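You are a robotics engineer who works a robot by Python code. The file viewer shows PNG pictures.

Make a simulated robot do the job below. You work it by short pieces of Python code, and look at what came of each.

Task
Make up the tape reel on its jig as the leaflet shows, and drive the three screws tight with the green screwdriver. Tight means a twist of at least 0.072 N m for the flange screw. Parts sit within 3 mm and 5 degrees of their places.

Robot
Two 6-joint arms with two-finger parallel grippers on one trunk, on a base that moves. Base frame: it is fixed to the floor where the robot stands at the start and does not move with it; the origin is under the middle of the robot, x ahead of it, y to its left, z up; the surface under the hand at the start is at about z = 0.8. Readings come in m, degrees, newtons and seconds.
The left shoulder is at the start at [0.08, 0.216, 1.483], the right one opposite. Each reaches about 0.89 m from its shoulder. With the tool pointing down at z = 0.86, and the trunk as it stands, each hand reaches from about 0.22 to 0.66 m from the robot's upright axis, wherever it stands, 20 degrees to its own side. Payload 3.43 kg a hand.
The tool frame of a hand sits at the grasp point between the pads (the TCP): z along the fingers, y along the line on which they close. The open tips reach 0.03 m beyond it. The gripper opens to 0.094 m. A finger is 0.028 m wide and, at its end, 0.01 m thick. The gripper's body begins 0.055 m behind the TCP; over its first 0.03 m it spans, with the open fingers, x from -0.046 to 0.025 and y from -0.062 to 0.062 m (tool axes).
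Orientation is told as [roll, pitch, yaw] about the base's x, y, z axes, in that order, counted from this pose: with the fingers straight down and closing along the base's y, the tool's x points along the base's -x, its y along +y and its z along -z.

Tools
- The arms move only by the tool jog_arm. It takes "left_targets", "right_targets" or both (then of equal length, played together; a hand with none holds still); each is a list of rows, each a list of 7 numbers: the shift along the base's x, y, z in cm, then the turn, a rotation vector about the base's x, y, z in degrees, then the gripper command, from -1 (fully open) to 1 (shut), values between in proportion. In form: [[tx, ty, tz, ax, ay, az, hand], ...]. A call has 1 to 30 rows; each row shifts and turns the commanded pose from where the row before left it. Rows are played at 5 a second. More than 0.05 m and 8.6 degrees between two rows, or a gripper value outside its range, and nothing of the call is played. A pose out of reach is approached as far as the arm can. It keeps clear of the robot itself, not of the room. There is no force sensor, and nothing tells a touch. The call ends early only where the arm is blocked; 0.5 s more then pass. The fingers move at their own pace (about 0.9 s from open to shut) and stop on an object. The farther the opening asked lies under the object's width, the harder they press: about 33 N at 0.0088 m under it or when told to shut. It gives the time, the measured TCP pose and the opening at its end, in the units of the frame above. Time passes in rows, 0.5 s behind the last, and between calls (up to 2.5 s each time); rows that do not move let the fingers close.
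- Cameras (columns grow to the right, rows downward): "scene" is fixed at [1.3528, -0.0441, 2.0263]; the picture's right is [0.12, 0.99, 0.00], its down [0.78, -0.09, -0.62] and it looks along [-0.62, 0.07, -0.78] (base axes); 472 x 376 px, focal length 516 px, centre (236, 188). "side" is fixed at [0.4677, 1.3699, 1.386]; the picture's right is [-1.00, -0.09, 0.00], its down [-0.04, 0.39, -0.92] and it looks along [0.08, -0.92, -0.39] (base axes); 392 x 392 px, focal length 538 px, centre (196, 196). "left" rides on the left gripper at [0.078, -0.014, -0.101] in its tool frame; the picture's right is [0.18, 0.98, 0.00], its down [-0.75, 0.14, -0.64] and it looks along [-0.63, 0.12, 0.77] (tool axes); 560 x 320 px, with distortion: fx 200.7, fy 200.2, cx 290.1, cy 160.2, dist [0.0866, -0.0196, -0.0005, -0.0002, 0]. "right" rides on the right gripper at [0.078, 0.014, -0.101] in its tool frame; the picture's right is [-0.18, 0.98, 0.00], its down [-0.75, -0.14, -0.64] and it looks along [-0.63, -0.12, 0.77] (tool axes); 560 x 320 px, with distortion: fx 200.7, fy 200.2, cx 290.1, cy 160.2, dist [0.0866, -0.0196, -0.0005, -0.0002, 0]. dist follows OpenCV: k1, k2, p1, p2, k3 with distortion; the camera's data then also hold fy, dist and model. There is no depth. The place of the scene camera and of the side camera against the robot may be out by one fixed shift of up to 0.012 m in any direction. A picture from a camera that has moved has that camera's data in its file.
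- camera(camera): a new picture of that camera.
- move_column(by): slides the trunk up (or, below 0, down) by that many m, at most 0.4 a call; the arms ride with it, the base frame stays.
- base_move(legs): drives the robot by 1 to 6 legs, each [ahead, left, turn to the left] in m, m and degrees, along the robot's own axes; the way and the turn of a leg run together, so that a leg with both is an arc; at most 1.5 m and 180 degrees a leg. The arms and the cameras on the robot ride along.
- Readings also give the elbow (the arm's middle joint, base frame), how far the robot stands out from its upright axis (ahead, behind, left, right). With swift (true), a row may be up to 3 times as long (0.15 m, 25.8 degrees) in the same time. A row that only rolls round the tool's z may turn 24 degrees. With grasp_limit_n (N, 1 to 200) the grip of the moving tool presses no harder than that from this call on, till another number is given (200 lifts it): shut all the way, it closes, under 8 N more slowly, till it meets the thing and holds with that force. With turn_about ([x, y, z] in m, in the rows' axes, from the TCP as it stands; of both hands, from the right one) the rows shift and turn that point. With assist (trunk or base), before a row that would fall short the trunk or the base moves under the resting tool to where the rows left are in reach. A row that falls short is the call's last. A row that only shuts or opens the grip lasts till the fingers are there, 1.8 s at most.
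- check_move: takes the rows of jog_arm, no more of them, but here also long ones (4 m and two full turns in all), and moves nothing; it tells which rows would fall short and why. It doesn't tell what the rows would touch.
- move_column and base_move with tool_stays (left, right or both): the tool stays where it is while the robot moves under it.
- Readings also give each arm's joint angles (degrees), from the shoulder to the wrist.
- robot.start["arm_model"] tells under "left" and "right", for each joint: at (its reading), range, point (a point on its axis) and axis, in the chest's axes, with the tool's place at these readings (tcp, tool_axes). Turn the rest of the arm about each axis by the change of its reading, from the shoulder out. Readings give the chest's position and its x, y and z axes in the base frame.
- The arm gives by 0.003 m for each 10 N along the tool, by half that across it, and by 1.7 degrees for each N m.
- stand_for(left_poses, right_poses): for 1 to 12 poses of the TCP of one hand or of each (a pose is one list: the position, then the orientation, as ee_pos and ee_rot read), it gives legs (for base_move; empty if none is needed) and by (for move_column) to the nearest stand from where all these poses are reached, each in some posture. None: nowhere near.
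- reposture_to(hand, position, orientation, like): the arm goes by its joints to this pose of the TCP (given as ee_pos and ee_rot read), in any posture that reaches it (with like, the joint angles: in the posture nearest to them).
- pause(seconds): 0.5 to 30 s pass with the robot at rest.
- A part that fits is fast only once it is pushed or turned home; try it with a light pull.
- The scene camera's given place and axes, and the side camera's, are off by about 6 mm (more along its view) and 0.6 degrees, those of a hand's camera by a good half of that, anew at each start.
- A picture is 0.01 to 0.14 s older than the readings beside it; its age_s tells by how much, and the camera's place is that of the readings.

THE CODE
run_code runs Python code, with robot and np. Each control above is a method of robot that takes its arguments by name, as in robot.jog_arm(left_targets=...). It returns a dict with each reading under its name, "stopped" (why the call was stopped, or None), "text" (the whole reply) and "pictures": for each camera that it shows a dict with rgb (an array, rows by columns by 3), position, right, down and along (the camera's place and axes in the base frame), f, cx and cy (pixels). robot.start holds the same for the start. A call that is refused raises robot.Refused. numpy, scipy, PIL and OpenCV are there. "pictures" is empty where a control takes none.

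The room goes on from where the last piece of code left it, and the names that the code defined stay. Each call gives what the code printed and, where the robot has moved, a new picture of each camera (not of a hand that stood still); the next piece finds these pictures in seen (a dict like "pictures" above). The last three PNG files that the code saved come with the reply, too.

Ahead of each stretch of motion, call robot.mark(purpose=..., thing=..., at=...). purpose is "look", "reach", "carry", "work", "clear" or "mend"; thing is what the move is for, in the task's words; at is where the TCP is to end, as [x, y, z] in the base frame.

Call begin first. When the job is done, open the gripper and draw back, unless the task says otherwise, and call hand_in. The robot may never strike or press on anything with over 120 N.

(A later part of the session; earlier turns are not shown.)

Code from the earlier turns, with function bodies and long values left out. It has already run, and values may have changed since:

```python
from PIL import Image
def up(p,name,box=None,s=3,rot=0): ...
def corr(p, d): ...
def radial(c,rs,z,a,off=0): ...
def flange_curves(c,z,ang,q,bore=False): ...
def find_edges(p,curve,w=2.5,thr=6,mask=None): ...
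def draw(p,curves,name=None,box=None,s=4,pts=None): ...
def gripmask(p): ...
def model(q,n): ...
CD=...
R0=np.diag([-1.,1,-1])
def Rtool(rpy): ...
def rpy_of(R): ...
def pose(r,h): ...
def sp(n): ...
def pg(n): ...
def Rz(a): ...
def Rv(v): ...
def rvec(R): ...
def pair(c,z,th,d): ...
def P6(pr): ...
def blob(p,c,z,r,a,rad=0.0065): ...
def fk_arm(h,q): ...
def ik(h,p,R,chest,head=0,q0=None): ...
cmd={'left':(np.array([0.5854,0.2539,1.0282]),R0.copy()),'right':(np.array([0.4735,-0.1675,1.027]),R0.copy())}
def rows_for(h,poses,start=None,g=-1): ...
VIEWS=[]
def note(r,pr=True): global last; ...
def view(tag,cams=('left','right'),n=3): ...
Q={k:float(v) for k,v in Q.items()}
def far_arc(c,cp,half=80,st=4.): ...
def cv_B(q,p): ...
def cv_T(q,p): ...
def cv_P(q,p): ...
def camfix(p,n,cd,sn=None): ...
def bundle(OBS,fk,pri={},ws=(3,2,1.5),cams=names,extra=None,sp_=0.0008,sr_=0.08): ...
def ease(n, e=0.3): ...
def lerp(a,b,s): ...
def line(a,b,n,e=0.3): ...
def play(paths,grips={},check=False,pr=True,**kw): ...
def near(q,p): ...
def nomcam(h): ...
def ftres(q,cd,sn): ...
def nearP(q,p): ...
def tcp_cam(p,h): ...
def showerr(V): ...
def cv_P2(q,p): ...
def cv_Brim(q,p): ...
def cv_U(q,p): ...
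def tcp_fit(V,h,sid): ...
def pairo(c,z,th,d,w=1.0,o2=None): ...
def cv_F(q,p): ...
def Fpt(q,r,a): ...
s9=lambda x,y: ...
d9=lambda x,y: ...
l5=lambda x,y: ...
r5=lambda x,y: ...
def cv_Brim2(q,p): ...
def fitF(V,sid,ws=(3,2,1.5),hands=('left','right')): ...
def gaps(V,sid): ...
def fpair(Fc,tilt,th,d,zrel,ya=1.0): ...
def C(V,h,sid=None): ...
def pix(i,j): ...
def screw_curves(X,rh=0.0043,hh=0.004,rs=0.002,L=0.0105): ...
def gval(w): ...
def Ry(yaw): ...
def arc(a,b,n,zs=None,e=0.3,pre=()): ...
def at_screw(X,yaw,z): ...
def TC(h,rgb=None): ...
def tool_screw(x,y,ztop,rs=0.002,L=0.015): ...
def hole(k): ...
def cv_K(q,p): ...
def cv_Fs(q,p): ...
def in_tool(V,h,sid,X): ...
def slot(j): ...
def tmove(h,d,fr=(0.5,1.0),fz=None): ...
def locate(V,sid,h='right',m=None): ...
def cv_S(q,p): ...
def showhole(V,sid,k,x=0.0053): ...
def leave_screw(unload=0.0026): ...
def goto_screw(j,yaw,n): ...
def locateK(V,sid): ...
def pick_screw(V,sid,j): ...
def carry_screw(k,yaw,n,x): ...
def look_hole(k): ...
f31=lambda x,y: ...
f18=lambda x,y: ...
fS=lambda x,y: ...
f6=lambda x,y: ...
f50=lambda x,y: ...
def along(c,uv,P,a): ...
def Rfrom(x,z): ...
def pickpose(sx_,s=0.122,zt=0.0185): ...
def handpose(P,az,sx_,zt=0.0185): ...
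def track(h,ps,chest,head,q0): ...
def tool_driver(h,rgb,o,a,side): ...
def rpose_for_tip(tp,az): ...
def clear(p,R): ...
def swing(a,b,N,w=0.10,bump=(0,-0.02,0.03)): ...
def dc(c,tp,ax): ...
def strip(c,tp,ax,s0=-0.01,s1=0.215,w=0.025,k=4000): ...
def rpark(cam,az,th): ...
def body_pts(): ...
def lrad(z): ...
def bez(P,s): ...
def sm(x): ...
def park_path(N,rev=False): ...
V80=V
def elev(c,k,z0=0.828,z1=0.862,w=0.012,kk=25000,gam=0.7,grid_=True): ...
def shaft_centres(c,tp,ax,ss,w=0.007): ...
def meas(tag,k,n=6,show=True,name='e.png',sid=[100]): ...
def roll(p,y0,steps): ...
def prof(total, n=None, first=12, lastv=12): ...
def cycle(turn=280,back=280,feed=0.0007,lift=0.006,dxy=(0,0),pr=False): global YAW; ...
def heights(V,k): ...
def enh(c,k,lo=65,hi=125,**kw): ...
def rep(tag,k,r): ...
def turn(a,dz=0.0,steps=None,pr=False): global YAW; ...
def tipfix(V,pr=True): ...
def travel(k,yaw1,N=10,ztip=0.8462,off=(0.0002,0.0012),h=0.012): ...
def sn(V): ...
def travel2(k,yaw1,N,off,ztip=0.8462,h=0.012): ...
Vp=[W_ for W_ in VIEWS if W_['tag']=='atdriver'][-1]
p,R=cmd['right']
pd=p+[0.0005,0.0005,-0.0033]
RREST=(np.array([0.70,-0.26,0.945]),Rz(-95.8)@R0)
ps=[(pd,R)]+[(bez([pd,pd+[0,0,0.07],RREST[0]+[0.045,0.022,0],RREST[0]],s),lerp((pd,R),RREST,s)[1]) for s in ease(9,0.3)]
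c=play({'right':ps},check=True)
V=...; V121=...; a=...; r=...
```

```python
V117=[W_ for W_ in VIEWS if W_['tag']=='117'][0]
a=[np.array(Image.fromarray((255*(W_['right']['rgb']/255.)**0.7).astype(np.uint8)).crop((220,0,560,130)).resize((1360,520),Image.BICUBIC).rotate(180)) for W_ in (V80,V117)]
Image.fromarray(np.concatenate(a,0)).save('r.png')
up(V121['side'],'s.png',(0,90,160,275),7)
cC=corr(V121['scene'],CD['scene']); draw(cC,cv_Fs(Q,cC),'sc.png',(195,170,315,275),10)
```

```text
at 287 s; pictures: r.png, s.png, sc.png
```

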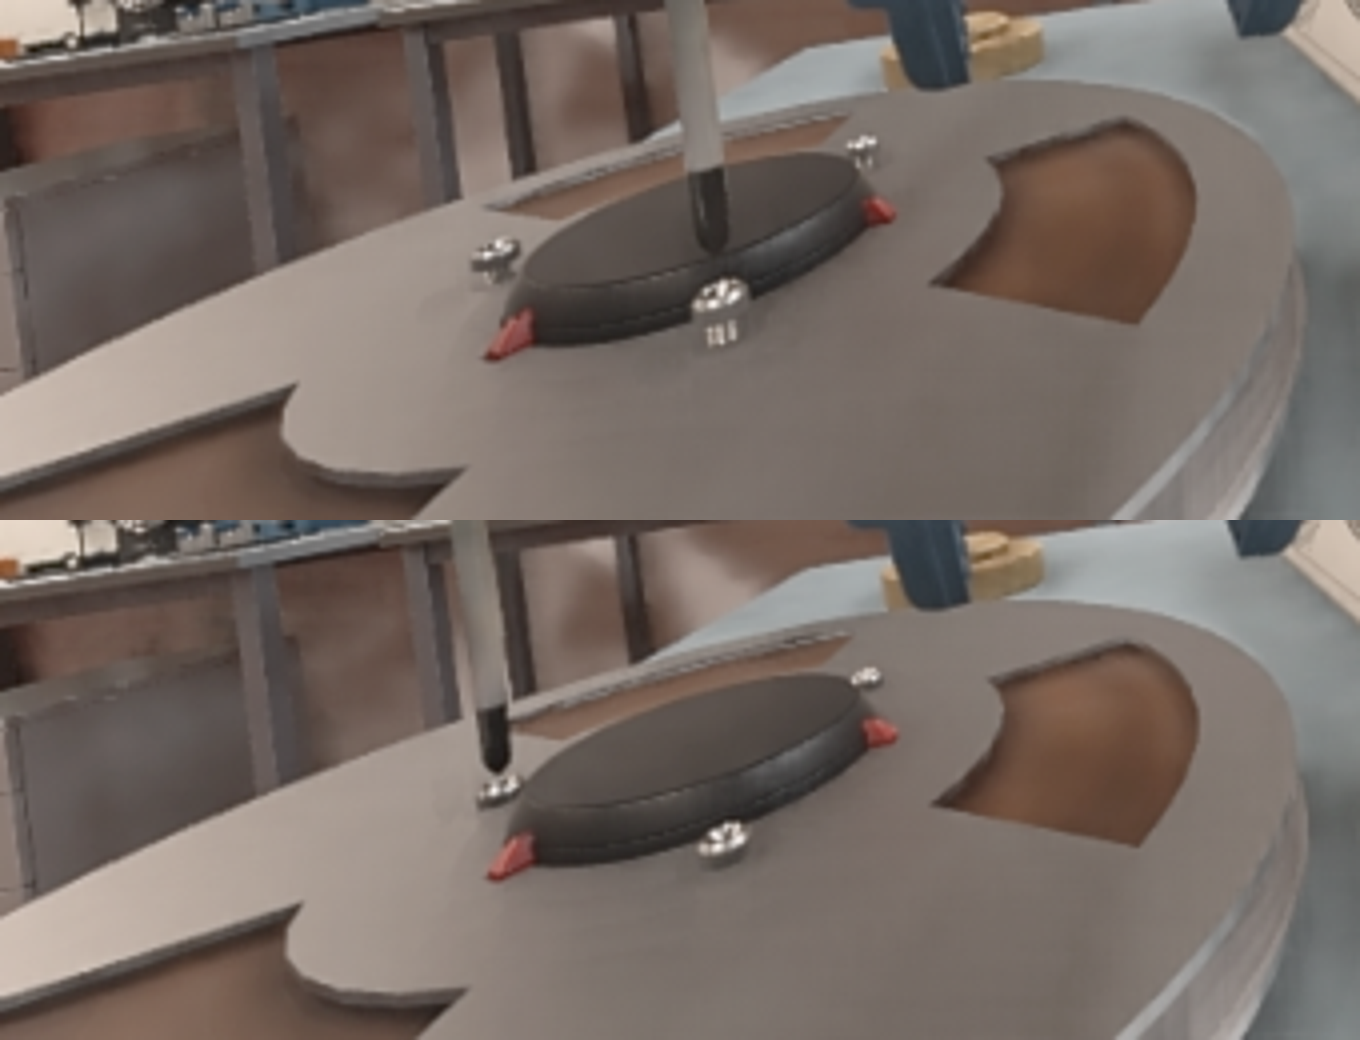

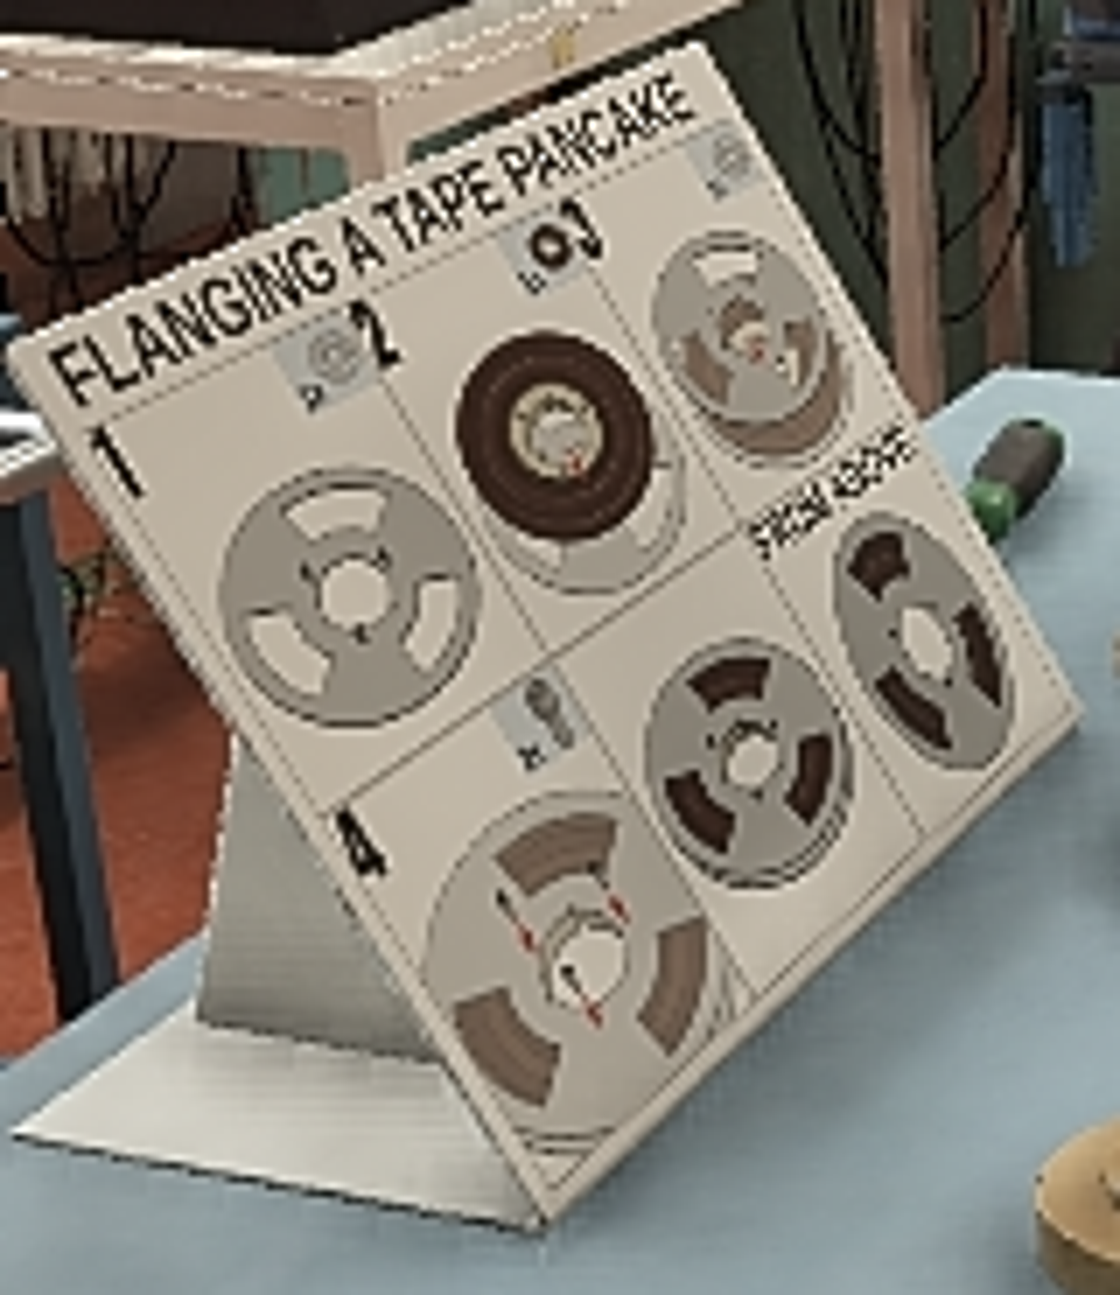

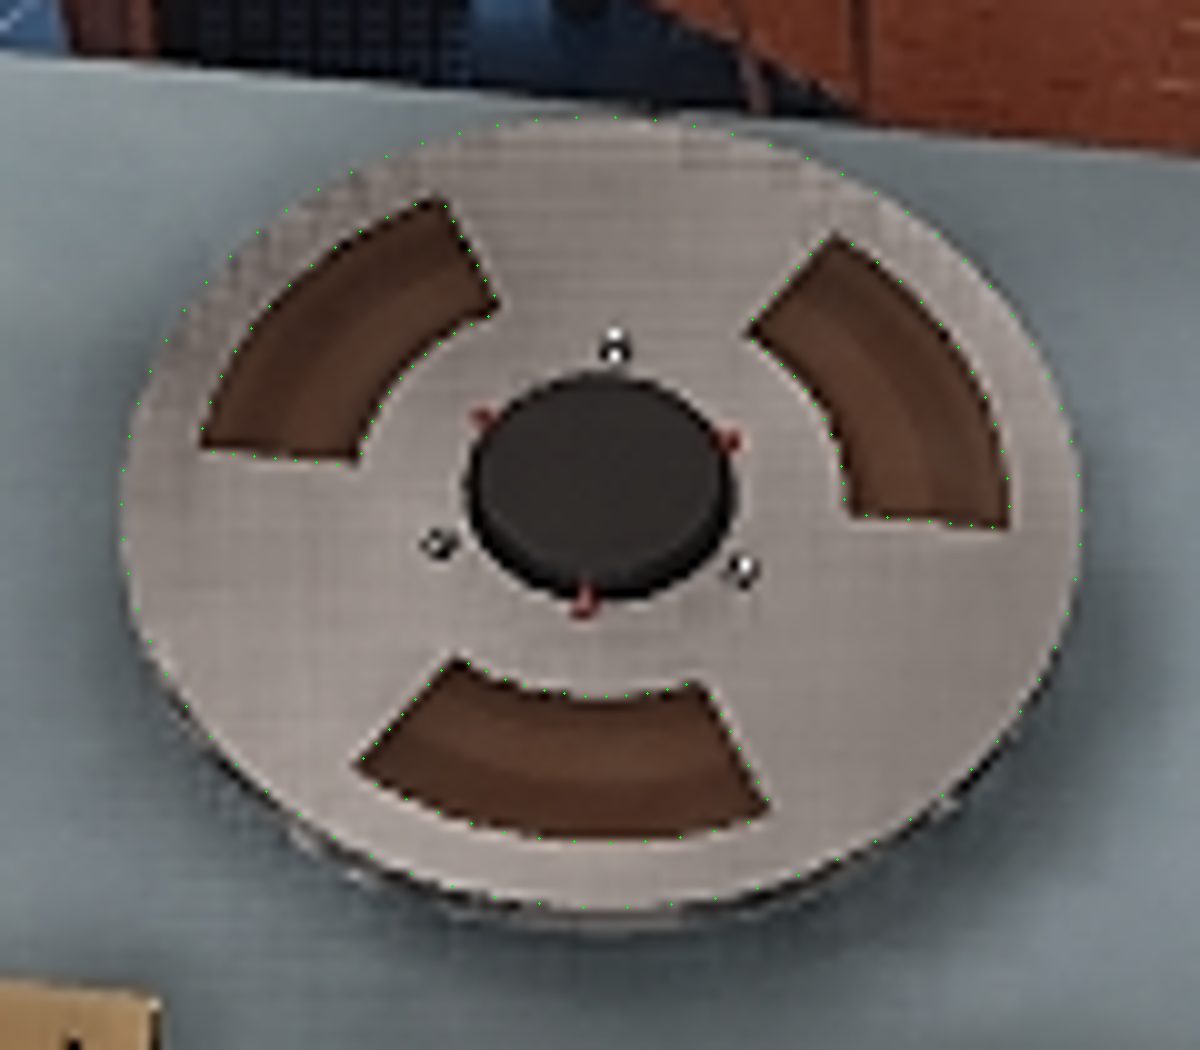

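Request:
hand_in()

```text
Handed in.
```

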